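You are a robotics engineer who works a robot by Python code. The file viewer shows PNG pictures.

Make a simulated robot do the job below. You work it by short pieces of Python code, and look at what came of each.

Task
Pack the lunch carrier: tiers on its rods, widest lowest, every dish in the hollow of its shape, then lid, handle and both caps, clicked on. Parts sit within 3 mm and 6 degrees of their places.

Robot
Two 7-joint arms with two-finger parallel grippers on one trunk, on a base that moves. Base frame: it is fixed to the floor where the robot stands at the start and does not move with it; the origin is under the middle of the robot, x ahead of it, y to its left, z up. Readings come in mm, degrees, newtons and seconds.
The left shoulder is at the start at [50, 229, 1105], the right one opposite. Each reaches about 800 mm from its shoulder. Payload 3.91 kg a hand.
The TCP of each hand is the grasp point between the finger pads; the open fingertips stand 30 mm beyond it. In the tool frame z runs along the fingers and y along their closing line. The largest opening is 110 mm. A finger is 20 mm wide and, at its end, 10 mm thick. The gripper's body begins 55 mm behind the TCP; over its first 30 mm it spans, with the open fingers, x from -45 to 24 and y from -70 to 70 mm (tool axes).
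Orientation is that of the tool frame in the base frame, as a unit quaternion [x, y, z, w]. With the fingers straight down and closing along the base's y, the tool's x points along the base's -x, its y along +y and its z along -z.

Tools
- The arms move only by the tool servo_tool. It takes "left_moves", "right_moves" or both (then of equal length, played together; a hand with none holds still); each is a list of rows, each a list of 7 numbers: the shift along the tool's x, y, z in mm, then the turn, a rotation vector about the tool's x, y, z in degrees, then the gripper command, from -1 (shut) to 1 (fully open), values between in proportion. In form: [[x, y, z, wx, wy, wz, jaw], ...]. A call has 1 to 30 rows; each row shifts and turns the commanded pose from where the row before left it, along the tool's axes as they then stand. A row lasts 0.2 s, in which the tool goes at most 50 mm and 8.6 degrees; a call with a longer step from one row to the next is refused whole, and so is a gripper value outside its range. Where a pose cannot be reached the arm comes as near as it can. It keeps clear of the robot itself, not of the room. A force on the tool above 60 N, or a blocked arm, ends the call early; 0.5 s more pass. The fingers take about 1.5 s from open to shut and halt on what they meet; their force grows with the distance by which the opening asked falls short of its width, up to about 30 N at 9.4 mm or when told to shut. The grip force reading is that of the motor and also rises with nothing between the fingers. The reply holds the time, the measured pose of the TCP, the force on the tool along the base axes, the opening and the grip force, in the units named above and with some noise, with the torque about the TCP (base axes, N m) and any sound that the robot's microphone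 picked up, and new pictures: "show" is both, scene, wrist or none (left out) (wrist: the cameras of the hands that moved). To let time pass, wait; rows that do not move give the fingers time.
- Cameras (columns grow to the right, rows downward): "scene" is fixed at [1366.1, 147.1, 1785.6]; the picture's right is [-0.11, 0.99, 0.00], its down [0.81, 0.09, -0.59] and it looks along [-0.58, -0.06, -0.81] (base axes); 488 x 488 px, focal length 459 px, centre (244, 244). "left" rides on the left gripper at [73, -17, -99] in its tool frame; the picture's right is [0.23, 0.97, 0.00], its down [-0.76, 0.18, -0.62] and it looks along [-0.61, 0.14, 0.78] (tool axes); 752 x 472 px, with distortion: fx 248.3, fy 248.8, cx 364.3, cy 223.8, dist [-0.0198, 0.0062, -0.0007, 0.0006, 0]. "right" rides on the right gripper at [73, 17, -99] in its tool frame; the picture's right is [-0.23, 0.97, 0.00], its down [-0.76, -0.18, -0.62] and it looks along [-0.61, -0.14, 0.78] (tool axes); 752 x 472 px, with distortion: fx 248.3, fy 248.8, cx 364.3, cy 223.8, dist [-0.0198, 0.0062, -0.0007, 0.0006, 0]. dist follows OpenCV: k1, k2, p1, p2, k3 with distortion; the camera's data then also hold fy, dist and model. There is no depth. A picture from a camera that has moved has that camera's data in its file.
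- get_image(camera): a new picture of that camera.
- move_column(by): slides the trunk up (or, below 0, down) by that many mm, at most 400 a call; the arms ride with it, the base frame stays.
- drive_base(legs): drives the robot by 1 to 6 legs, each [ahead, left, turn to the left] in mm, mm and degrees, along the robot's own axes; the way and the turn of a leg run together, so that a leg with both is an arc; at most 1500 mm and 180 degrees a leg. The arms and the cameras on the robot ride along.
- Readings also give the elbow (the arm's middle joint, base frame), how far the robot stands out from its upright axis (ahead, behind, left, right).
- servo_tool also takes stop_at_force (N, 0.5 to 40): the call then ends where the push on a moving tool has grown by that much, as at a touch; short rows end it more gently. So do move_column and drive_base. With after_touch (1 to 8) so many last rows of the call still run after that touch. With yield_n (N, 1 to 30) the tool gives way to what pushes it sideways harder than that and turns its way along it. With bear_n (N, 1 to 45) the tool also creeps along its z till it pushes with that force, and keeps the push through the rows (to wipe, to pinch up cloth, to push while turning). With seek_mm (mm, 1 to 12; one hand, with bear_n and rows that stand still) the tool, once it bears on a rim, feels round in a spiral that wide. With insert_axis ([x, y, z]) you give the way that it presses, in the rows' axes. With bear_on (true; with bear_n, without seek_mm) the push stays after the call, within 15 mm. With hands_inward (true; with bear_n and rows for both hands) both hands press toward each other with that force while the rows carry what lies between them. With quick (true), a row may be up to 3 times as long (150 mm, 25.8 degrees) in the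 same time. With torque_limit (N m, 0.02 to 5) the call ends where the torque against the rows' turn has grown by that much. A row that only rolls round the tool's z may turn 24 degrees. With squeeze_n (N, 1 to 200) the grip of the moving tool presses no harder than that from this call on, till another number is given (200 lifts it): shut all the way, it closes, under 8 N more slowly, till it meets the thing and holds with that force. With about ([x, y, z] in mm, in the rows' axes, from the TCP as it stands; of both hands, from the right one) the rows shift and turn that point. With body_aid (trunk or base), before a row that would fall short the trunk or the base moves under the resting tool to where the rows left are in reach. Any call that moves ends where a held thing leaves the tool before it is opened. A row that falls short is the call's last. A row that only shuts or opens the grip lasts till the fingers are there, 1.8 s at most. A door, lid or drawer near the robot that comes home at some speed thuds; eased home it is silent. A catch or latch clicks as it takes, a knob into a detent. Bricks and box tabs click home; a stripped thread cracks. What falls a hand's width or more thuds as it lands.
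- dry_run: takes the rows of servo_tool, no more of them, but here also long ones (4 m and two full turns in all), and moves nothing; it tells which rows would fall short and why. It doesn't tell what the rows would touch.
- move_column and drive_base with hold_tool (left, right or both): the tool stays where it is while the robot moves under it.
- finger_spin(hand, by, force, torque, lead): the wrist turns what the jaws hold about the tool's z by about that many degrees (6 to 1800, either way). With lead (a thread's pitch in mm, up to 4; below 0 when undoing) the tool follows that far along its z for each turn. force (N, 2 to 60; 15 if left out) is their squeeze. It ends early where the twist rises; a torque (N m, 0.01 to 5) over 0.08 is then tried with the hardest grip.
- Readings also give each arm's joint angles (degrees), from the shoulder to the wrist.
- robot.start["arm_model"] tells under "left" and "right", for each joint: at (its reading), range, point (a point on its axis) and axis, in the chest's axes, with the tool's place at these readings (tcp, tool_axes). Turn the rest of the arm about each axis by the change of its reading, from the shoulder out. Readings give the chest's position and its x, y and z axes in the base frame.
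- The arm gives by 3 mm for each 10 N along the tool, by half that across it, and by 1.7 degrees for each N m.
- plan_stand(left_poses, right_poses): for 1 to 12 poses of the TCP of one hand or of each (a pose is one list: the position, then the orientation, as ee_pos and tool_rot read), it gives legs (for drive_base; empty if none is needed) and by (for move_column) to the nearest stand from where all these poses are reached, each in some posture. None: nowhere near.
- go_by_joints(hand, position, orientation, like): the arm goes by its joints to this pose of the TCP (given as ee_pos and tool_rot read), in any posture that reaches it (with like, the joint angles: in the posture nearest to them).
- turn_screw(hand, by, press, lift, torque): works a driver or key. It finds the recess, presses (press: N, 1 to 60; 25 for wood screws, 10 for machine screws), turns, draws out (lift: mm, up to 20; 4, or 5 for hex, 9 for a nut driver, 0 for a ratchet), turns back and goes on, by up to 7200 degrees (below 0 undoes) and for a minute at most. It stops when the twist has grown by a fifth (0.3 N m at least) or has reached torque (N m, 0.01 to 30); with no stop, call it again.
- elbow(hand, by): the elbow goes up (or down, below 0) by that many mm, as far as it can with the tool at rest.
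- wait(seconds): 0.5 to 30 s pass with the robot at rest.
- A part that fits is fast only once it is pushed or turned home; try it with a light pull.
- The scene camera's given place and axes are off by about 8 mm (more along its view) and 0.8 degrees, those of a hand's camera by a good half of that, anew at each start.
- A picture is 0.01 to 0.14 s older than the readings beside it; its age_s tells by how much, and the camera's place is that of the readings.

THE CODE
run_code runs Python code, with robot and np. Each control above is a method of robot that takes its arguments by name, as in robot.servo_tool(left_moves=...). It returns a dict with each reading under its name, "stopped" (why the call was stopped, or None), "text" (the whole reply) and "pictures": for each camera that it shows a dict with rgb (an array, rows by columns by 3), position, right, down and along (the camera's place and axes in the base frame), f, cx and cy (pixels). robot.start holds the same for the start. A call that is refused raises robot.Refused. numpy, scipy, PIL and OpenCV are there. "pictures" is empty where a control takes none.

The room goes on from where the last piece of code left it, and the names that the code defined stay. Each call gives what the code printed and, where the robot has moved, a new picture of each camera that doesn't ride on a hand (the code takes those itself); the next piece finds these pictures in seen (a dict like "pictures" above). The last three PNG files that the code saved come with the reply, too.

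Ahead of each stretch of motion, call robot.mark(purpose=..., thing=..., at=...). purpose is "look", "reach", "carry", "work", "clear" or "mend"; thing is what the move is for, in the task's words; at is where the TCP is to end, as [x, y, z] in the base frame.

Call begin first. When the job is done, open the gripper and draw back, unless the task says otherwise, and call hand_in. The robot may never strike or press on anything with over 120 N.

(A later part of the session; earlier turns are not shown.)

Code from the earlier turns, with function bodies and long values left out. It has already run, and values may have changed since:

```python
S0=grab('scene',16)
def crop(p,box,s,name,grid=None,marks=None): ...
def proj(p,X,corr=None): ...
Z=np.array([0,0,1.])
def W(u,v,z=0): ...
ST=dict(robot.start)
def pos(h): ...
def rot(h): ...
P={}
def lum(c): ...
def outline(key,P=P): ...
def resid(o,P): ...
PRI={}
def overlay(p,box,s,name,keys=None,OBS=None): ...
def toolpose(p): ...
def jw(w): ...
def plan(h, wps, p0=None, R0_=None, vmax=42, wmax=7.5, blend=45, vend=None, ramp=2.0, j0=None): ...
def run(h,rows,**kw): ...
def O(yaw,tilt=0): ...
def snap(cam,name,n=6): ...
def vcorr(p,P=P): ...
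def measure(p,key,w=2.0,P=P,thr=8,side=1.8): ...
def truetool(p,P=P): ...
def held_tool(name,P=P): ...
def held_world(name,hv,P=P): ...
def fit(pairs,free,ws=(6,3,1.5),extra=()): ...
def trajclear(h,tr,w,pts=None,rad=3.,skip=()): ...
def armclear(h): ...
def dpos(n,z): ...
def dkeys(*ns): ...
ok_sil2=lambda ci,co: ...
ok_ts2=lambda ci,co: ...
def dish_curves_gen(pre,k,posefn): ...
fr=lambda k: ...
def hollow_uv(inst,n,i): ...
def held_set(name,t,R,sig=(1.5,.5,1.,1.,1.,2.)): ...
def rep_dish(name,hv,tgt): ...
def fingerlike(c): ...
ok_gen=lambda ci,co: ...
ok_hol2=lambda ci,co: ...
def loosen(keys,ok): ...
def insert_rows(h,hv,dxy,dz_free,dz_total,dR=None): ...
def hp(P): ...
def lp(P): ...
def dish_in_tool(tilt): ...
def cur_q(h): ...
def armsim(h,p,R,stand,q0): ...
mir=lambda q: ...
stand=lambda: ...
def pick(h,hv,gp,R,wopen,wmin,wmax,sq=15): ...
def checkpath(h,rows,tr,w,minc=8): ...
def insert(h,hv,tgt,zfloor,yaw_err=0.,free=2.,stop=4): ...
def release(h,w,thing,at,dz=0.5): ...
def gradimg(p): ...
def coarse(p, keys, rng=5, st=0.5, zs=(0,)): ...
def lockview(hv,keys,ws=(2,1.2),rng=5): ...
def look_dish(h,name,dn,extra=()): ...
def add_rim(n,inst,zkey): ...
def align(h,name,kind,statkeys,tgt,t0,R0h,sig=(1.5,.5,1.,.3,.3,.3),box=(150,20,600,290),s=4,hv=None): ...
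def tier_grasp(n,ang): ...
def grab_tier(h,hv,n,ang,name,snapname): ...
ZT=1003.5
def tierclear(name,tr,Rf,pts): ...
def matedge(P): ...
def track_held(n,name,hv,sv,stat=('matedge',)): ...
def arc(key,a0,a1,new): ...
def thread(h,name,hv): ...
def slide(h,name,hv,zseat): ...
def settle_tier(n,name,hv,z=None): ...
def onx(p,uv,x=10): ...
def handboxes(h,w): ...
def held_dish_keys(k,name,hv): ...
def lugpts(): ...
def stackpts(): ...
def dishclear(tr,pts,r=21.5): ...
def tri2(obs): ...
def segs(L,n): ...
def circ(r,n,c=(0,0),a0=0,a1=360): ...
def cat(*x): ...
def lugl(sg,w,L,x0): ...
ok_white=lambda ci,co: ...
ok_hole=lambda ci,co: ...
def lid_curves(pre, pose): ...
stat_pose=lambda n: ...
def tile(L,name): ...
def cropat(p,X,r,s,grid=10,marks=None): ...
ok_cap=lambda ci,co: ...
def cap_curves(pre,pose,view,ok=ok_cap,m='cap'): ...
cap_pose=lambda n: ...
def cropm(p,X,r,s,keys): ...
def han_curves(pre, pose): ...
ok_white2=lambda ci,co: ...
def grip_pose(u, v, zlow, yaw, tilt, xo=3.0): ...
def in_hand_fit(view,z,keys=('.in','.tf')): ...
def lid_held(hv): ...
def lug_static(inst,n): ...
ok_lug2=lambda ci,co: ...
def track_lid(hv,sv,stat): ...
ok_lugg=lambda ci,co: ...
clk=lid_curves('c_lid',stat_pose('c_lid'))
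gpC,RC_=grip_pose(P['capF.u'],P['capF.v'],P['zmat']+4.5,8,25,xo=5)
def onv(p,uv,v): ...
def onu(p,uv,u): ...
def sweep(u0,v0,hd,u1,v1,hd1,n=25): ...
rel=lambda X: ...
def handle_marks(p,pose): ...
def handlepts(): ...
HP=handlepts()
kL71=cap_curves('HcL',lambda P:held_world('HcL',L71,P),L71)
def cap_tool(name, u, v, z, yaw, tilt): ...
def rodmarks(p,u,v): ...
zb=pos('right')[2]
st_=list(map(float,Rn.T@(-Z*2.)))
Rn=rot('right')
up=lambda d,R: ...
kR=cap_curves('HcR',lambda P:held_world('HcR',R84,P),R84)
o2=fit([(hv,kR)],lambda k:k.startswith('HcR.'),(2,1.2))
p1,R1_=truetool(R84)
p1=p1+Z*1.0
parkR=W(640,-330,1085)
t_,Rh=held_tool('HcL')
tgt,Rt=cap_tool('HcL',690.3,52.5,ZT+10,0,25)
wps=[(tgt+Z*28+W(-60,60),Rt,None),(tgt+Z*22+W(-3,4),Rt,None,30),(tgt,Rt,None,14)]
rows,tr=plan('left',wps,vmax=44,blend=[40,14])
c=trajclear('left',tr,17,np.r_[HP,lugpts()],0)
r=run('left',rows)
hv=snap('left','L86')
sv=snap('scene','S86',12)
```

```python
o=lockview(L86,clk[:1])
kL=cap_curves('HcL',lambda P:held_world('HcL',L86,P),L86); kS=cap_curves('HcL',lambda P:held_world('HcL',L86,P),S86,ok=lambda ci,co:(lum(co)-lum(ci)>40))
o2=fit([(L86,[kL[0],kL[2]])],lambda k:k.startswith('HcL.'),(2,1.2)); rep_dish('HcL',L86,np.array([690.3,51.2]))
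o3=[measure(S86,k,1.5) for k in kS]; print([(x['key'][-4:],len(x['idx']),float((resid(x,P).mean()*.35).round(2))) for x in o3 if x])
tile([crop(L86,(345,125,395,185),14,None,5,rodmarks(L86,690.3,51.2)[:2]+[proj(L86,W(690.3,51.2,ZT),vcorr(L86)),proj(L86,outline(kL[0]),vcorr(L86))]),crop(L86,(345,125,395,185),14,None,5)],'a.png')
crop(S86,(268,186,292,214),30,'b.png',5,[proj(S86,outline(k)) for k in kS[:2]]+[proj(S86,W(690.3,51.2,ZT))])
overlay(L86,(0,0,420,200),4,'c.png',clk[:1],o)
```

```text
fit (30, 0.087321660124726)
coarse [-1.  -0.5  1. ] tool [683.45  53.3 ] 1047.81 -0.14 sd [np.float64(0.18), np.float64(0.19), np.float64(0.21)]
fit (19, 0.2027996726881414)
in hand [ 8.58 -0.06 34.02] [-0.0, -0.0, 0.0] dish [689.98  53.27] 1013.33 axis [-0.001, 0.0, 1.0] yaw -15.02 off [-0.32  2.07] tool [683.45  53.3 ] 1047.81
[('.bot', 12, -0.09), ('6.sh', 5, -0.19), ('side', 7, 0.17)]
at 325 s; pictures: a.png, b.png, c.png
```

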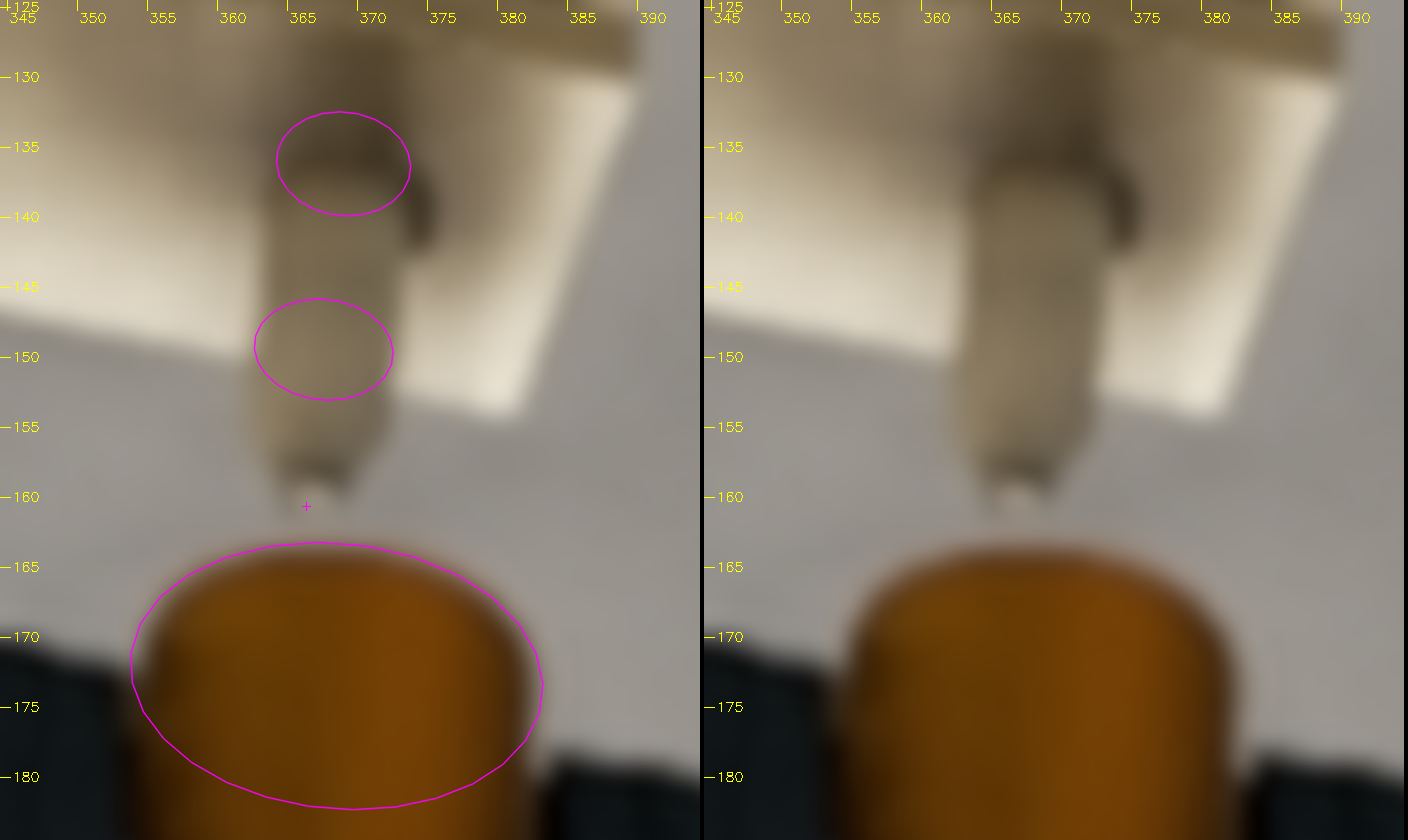

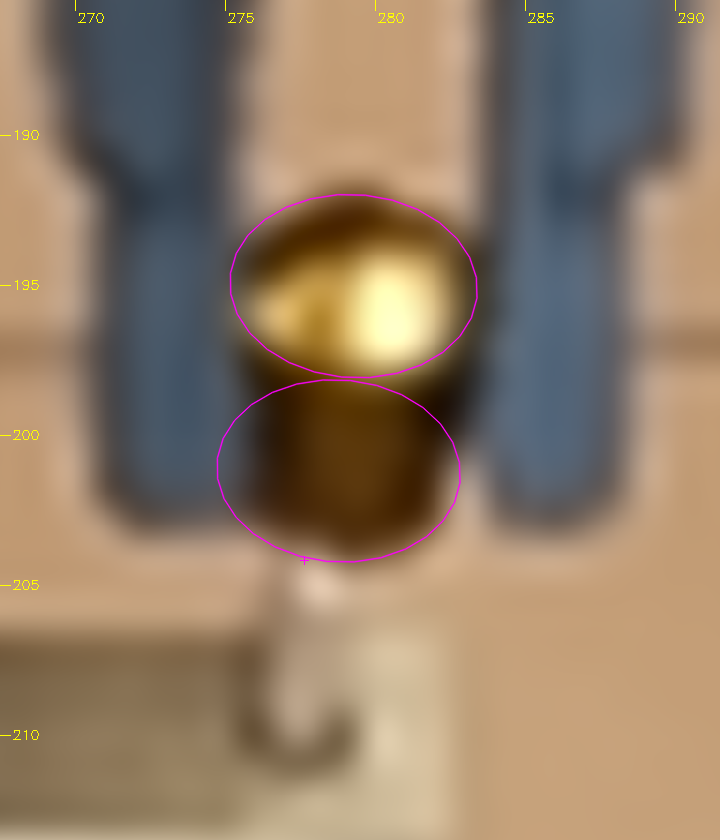

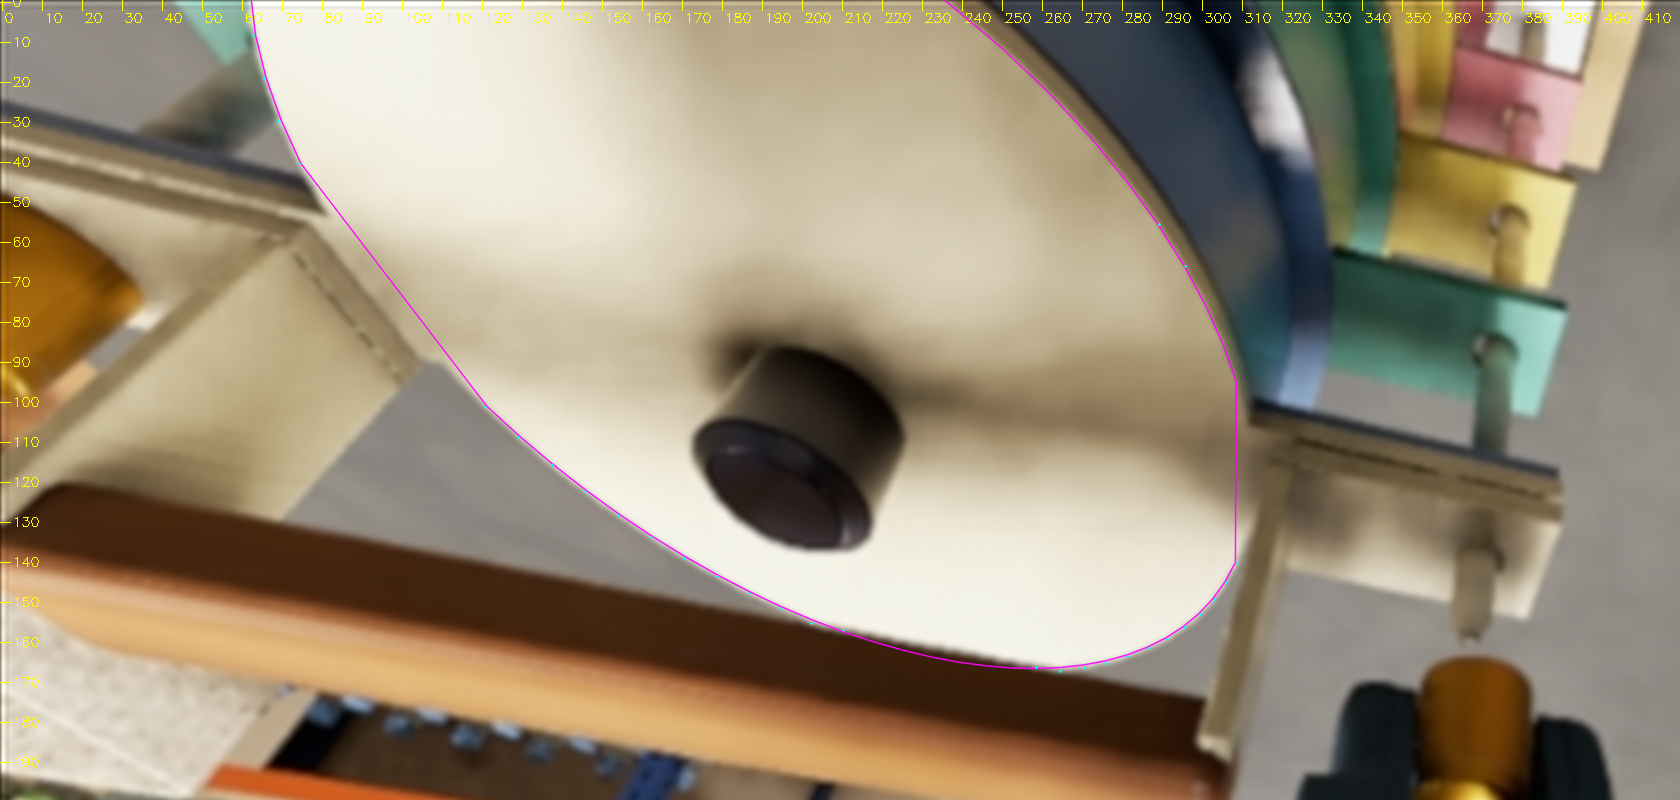

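```python
def edge_marks(p,v0,v1,zs,u=679.2):
    return [proj(p,np.array([W(u,v,z) for v in np.linspace(v0,v1,5)]),vcorr(p)) for z in zs]
tile([crop(L86,(305,90,400,160),10,None,5),crop(L86,(305,90,400,160),10,None,5,edge_marks(L86,45,62,(972.6,975.6,979,982,985)))],'a.png')
tile([crop(L86,(0,15,110,100),8,None,5),crop(L86,(0,15,110,100),8,None,5,edge_marks(L86,-135,-118,(972.6,975.6,979,982,985)))],'b.png')
tile([crop(R11,(225,35,320,120),9,None,5),crop(L68,(450,170,545,230),9,None,5)],'c.png')
```

```text
at 325 s; pictures: a.png, b.png, c.png
```

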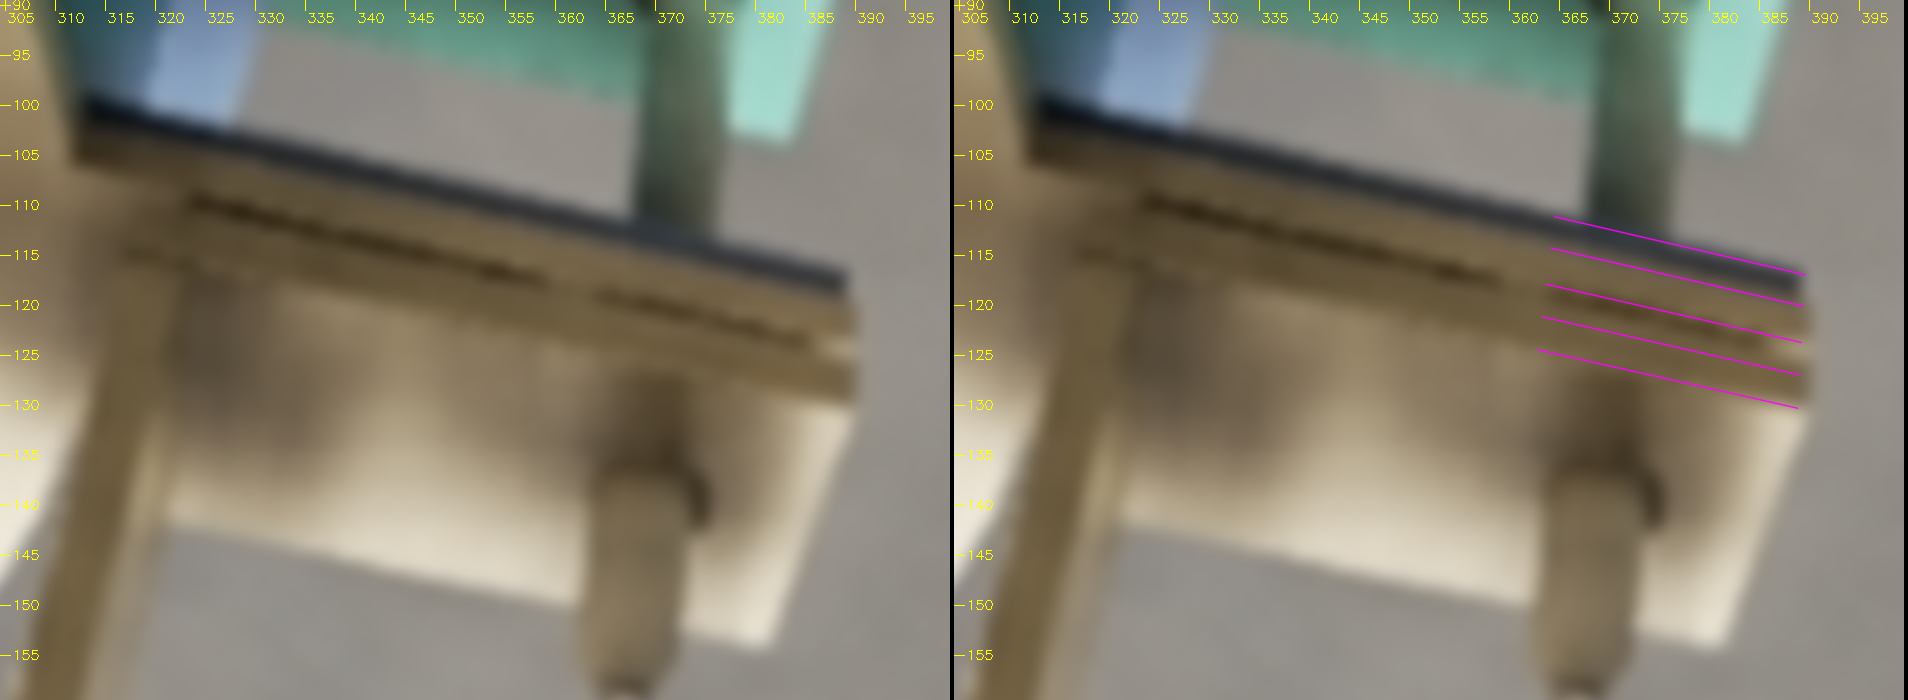

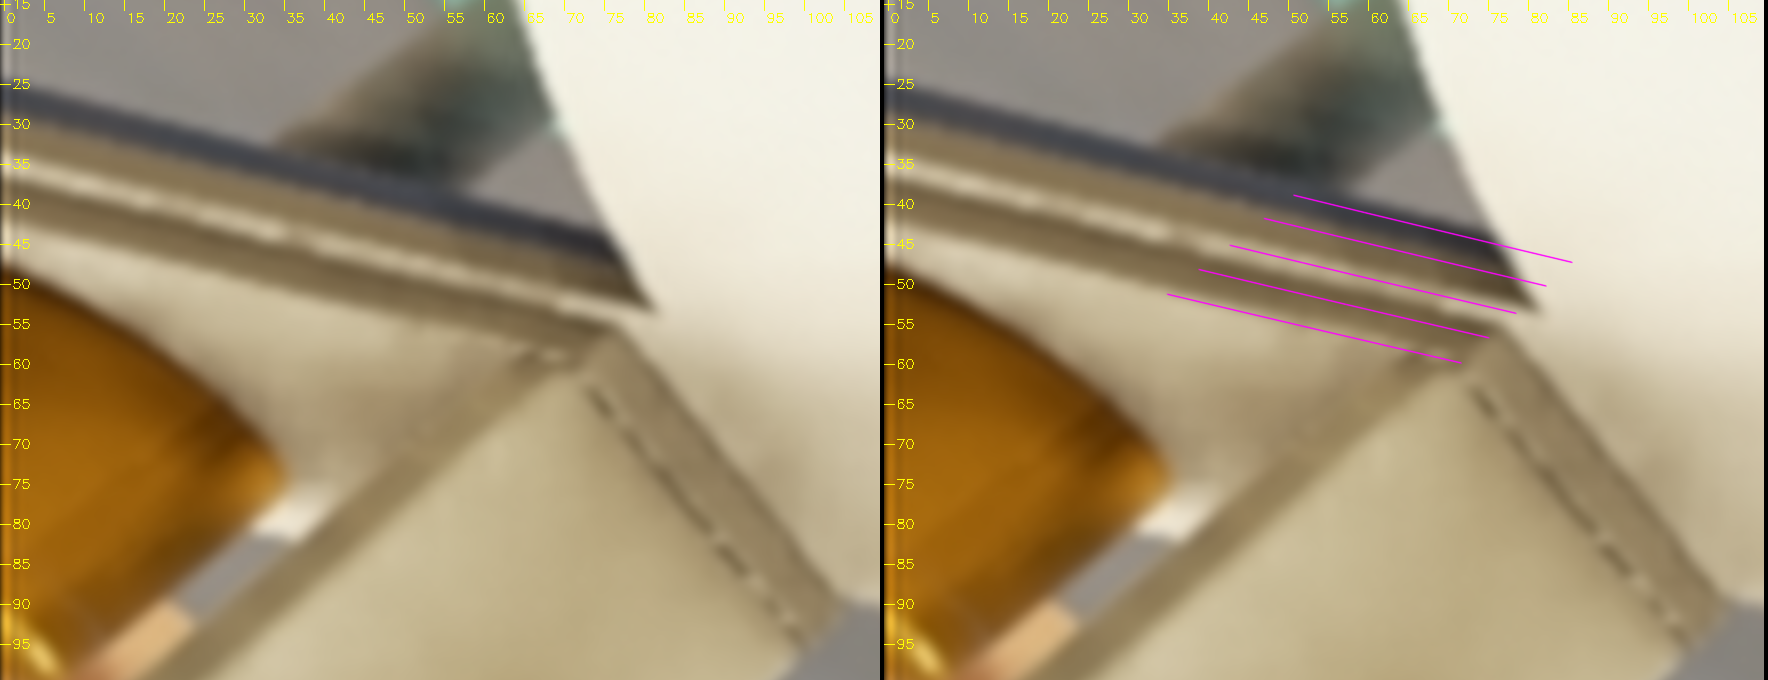

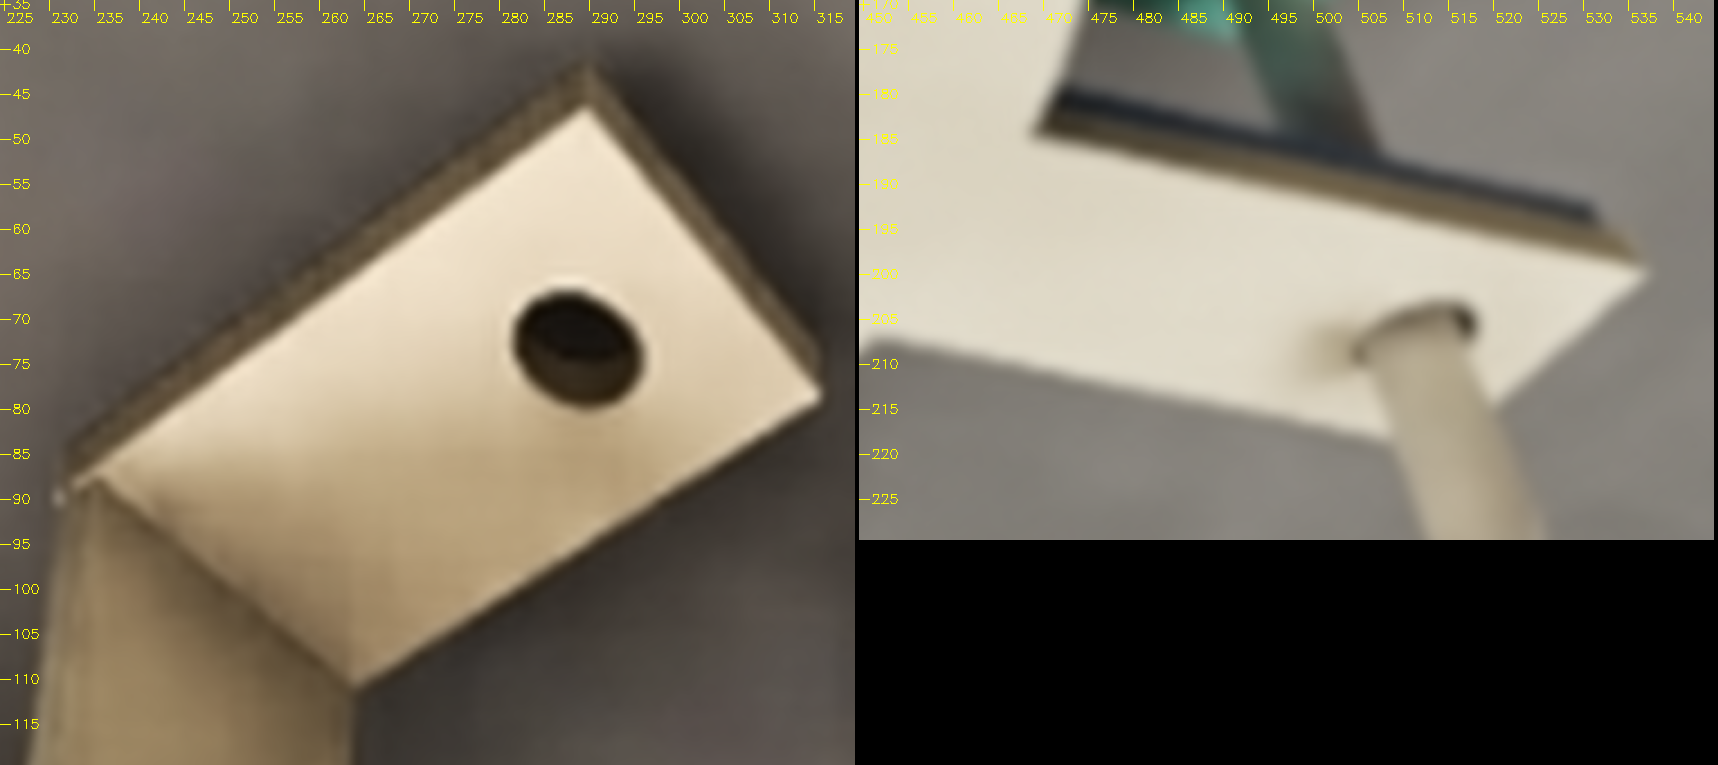

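```python
tp,tR=truetool(L86); pT,RT=cap_tool('HcL',690.4,51.25,1008.5,0,25)
rows,_=plan('left',[(pT,RT,None)],tp,tR,vmax=3.5,ramp=1); rows+=[[0,0,0,0,0,0,-1]]
rows2,_=plan('left',[(pT-Z*27,RT,None)],pT,RT,vmax=3.5,ramp=0)
r=run('left',rows+rows2,stop_at_force=6)
hv=snap('left','L87'); sv=snap('scene','S87',8); o=lockview(hv,clk[:1]); rep_dish('HcL',hv,np.array([690.4,51.2]))
kL=cap_curves('HcL',lambda P:held_world('HcL',L87,P),L87)
crop(hv,(300,110,420,225),10,'a.png',5,[proj(hv,outline(kL[0]),vcorr(hv))]); crop(sv,(255,180,300,225),18,'b.png',5)
```

```text
["left joints allow a turn about the tool's z of: [230.0, -140.0]", 'heard: snap', "stopped in row 12 (left hand): the force on the tool changed by as much as was asked; the commanded pose now lies on the row's line, as far along as the tool got"]
left uv [683.7  50.5] z 1020.8 yaw 0.43 zaxis [0.415, 0.057, -0.908] F [-1.6, 0.1, -1.4] M [-0.02, -0.03, -0.01] w 16.8 30.0 q [89.7, 25.4, -86.0, 103.0, 70.1, -79.9, 56.5] elb [417. 283.] 1172.1 stop stopped in row 12 (left hand): the force on the tool changed by as much as was asked; the commanded pose now lies on the row's line, as far along as the tool got t 328.5
L87 cam off [ 74.19 -17.46 -99.24] [ 0.03 -0.05  0.06]
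fit (37, 0.0832285349379418)
coarse [-0.5 -0.5  1. ] tool [683.92  51.05] 1019.86 0.37 sd [np.float64(0.23), np.float64(0.18), np.float64(0.16)]
in hand [ 8.58 -0.06 34.02] [-0.0, -0.0, 0.0] dish [690.41  51.09] 985.38 axis [-0.0, 0.0, 1.0] yaw -14.51 off [ 0.01 -0.11] tool [683.92  51.05] 1019.86
at 329 s; pictures: scene, a.png, b.png
```

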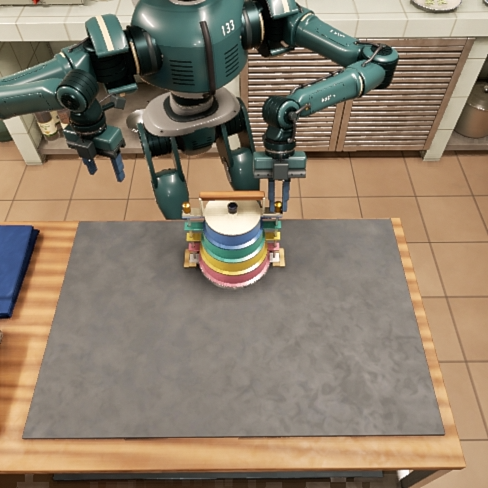

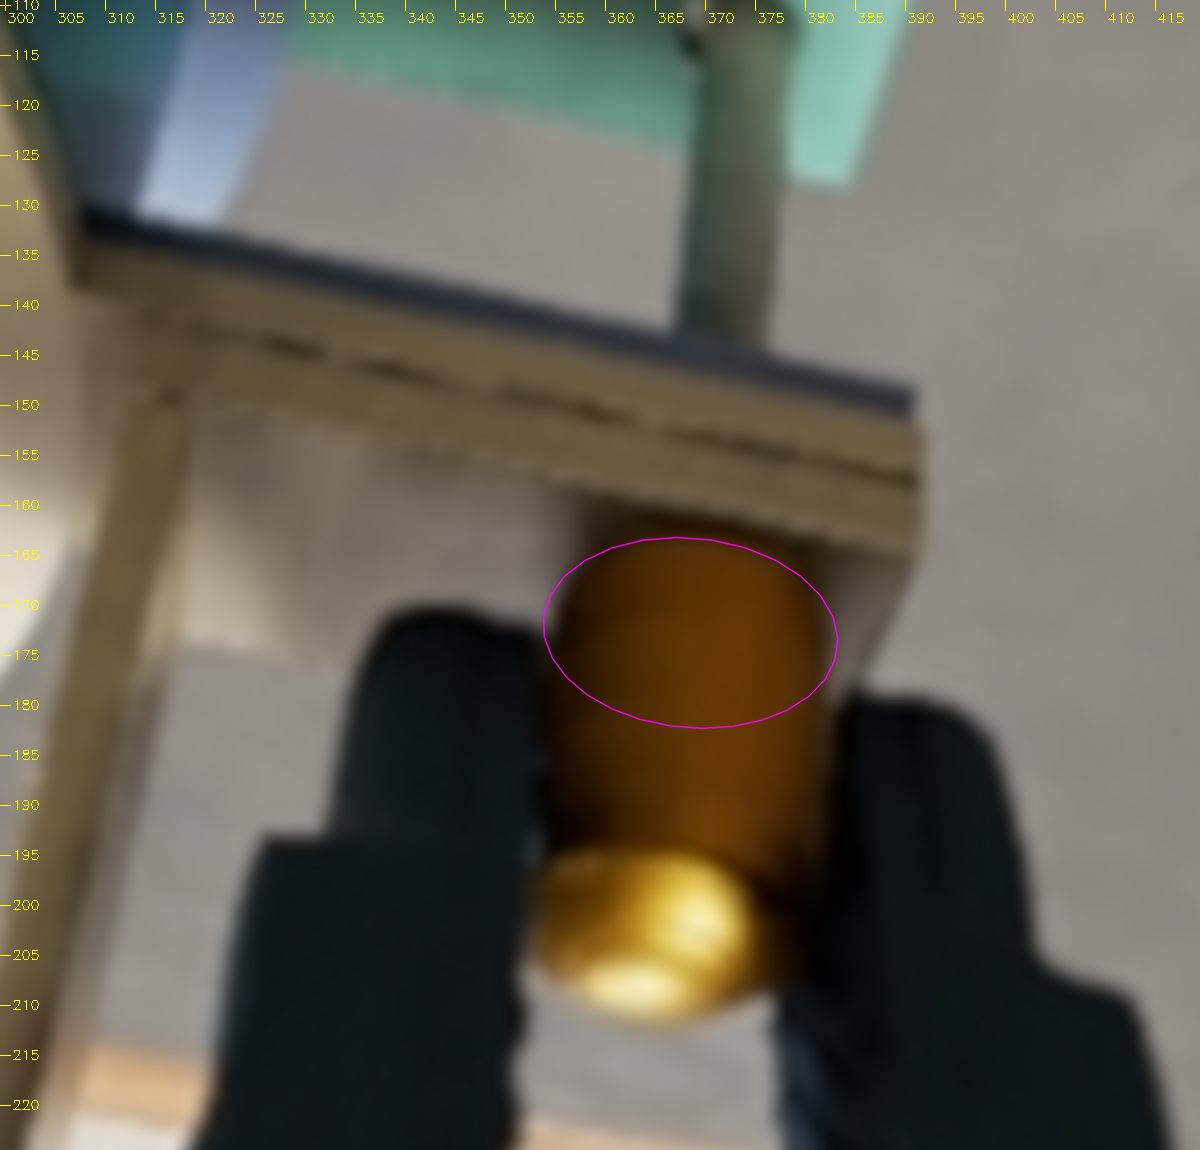

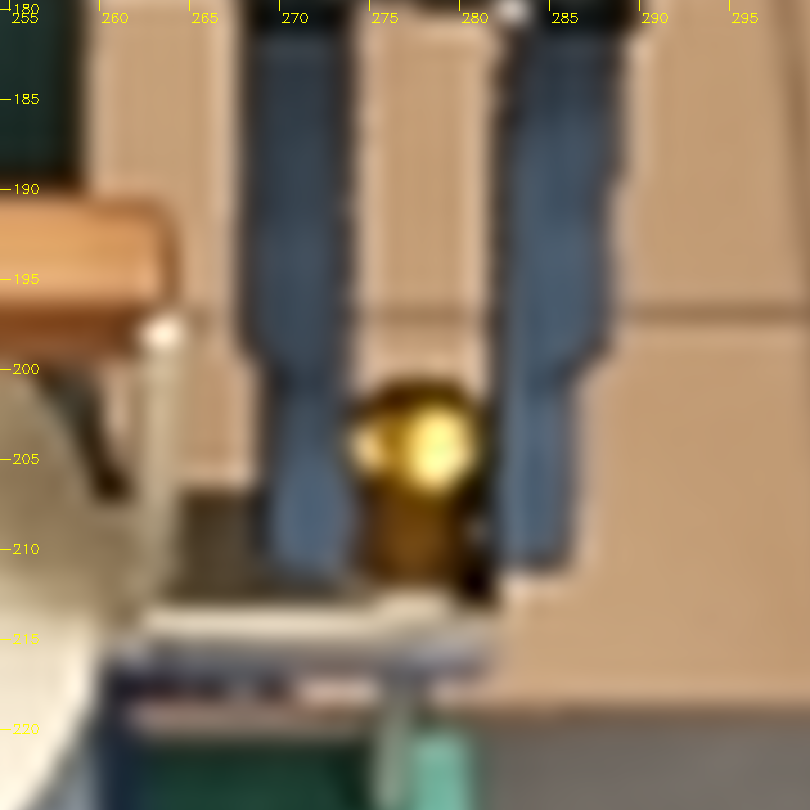

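```python
robot.mark(purpose='work',thing='far cap',at=(pos('left')+Z*1).tolist())
Rn=rot('left'); zb=pos('left')[2]
r=run('left',[up(1.0,Rn)]*2+[up(0,Rn)]*3); print('rose',pos('left')[2]-zb)
hv=snap('left','L88'); o=lockview(hv,clk[:1]); rep_dish('HcL',hv,np.array([690.4,51.2]))
crop(hv,(300,110,420,225),8,'a.png',5)
```

```text
["left joints allow a turn about the tool's z of: [230.0, -140.0]"]
left uv [683.7  50.5] z 1020.8 yaw 0.3 zaxis [0.415, 0.054, -0.908] F [-2.6, -0.6, -6.3] M [0.0, -0.03, -0.01] w 16.8 30.2 q [89.7, 25.4, -86.0, 103.0, 70.1, -79.9, 56.5] elb [417. 283.] 1172.1 stop None t 329.6
rose 0.0
L88 cam off [ 74.08 -17.72 -99.14] [-0.07 -0.04 -0.02]
fit (38, 0.09873497770153854)
coarse [-0.5 -0.5  1. ] tool [683.93  51.08] 1019.86 0.36 sd [np.float64(0.19), np.float64(0.17), np.float64(0.15)]
in hand [ 8.58 -0.06 34.02] [-0.0, -0.0, 0.0] dish [690.41  51.11] 985.37 axis [-0.0, 0.001, 1.0] yaw -14.53 off [ 0.01 -0.09] tool [683.93  51.08] 1019.86
at 330 s; pictures: scene, a.png
```

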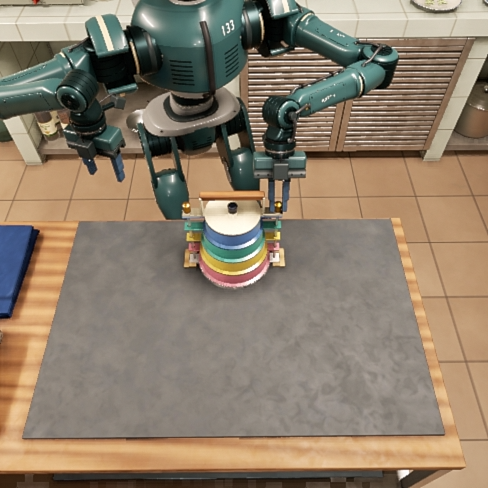

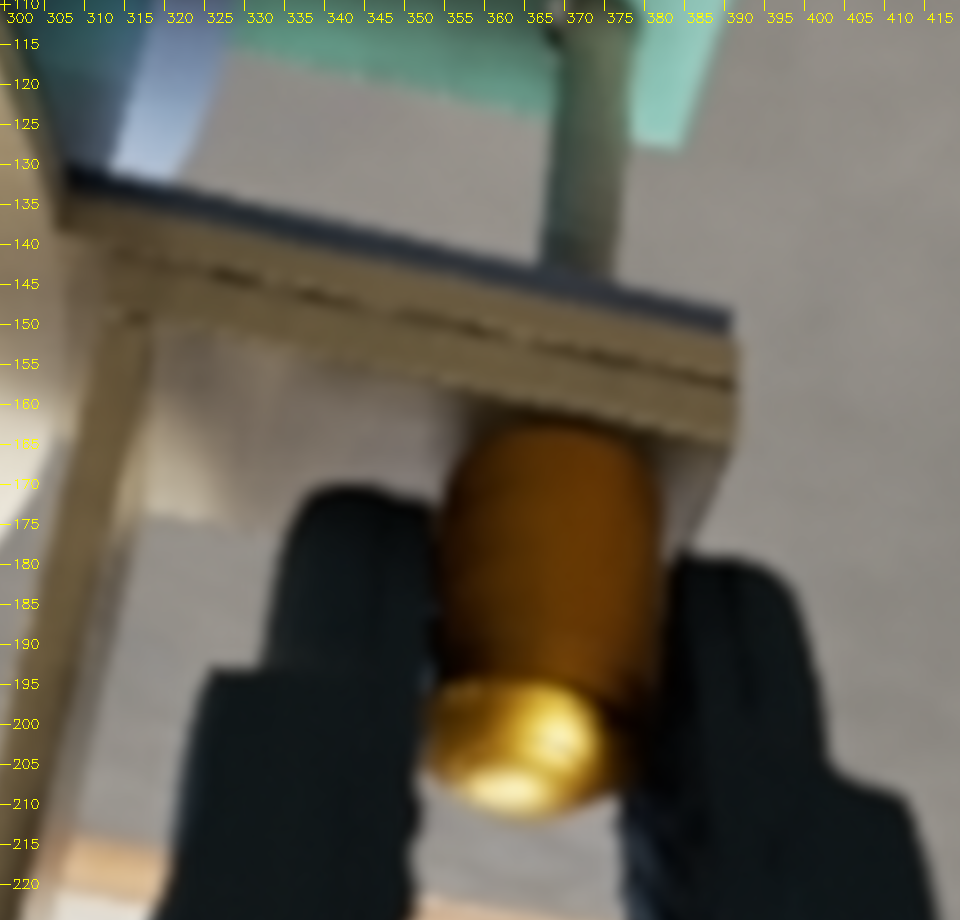

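```python
p1,R1_=truetool(L88)
parkL=W(590,200,1090)
rows,tr=plan('left',[(p1+Z*48+W(-20,2),None,23.5,22),(parkL,O(0,20),60)],p1,R1_,vmax=40,blend=[22],j0=jw(23.5))
checkpath('left',rows,tr,24,minc=5); c=trajclear('left',tr[:4],24,HP,0); print(c); assert c[0]>3
release('left',23.5,'far cap',parkL,2.2)
r=run('left',rows)
sv=snap('scene','S89',12); lv=snap('left','L89'); rv=snap('right','R89')
crop(sv,(165,175,300,300),10,'a.png',10)
tile([crop(S0,(0,200,488,488),2,None),crop(S89,(0,200,488,488),2,None)],'b.png')
tile([crop(lv,(0,0,500,320),2,None),crop(rv,(252,0,752,320),2,None)],'c.png')
print(ST['left_grip_width'],ST['right_grip_width'])
```

```text
9 every row is in reach (8.6, 't-', [682.0, 51.0], 1024)
arm clr [345, 174] [ 95.  54. -78. 113.  87. -88.  37.]
(4.7, 'f-', [682.0, 51.0], 1024)
["left joints allow a turn about the tool's z of: [230.0, -140.0]"]
left uv [683.6  48.8] z 1021.8 yaw 0.3 zaxis [0.417, 0.054, -0.907] F [0.3, 0.2, 0.4] M [0.03, 0.02, -0.02] w 23.8 0.1 q [89.7, 25.2, -85.9, 102.9, 70.0, -79.9, 56.6] elb [418. 282.] 1173.0 stop None t 330.5
["left joints allow a turn about the tool's z of: [200.0, -130.0]"]
left uv [590.2 199.6] z 1091.4 yaw -0.28 zaxis [0.341, 0.036, -0.939] F [0.5, -1.3, -0.6] M [-0.01, -0.01, 0.01] w 60.1 0.1 q [94.9, 54.1, -77.0, 113.1, 87.5, -88.2, 36.4] elb [283. 364.] 1192.9 stop None t 332.7
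L89 cam off [ 76.37 -16.22 -97.96] [-0.22 -0.12 -0.07]
R89 cam off [ 73.58  19.71 -98.09] [-0.08 -0.11  0.22]
60.1 59.4
at 333 s; pictures: scene, a.png, b.png
```

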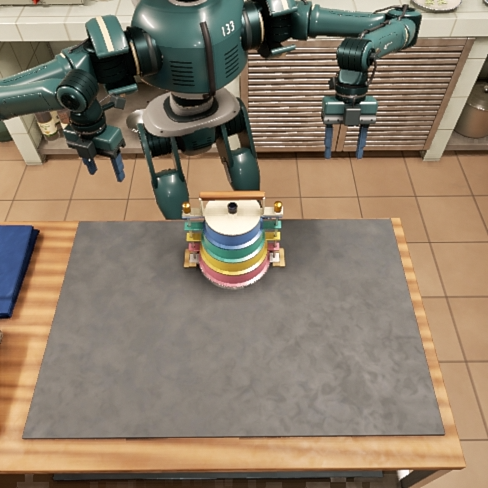

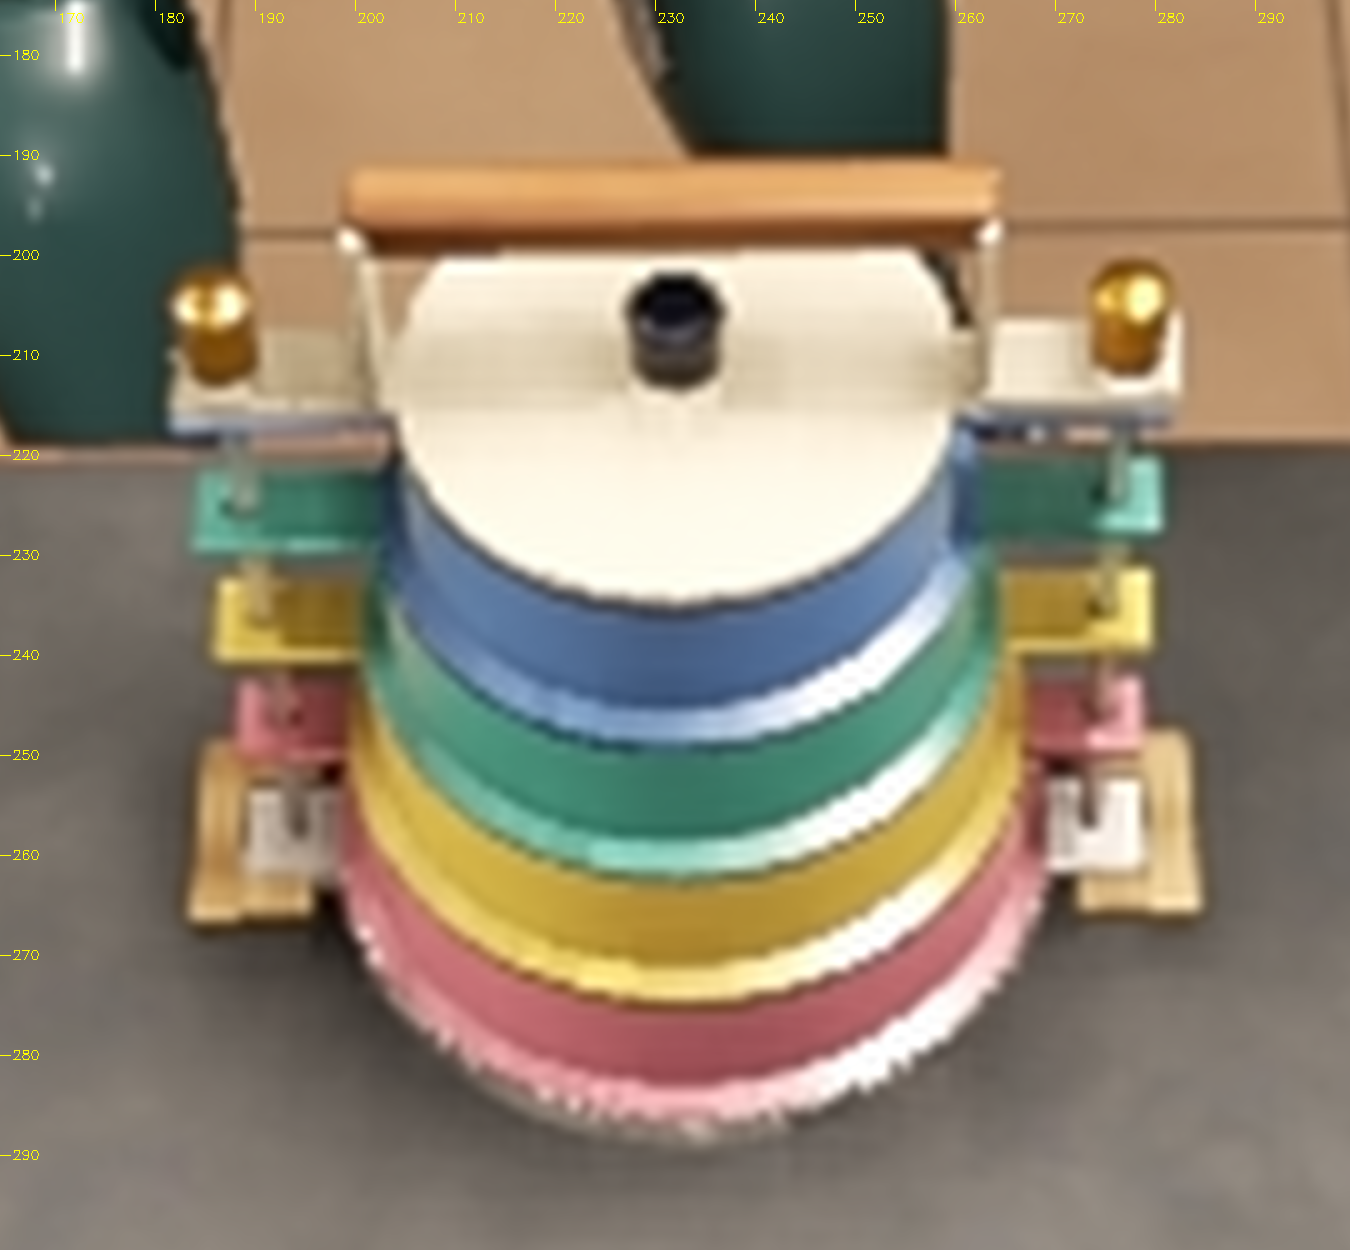

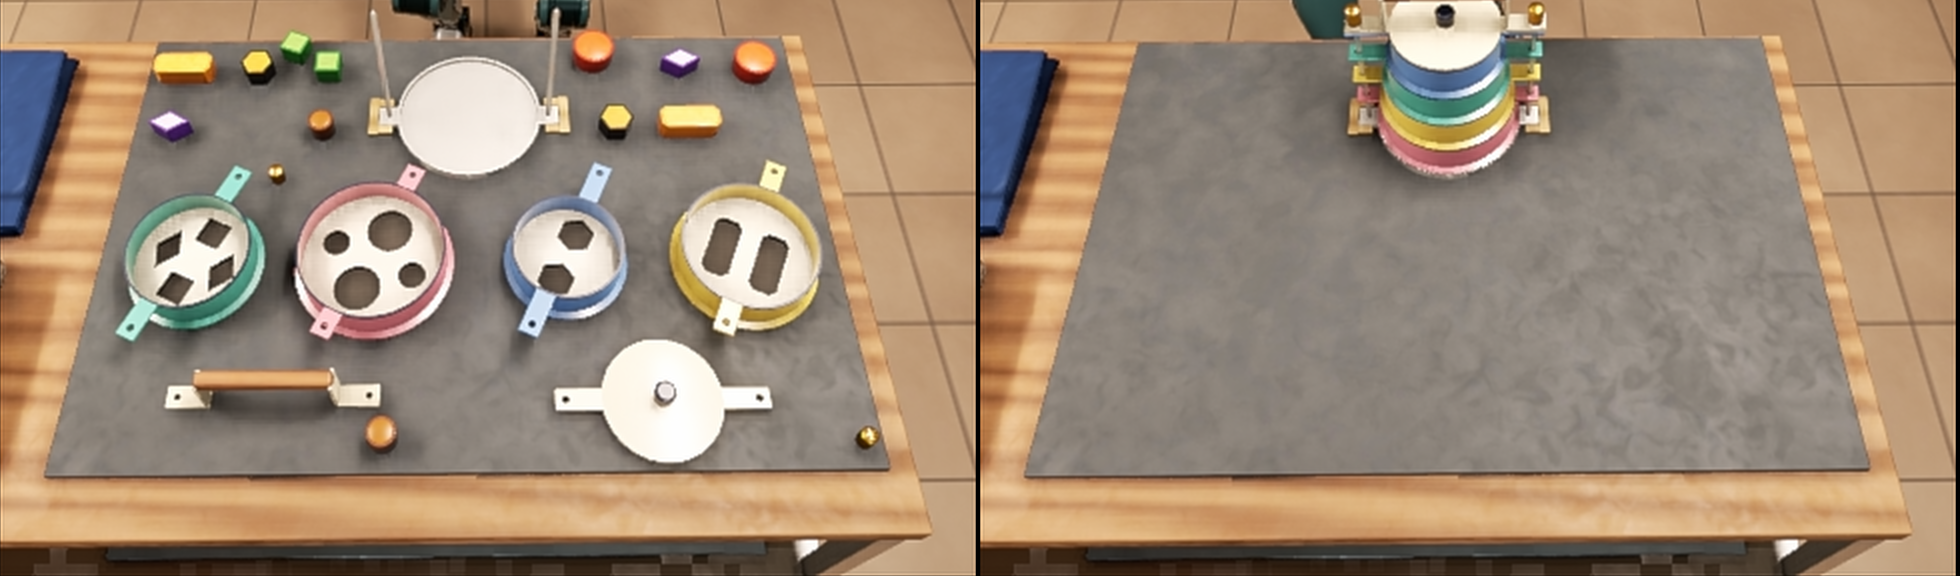

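Request:
hand_in()

```text
Handed in.
```

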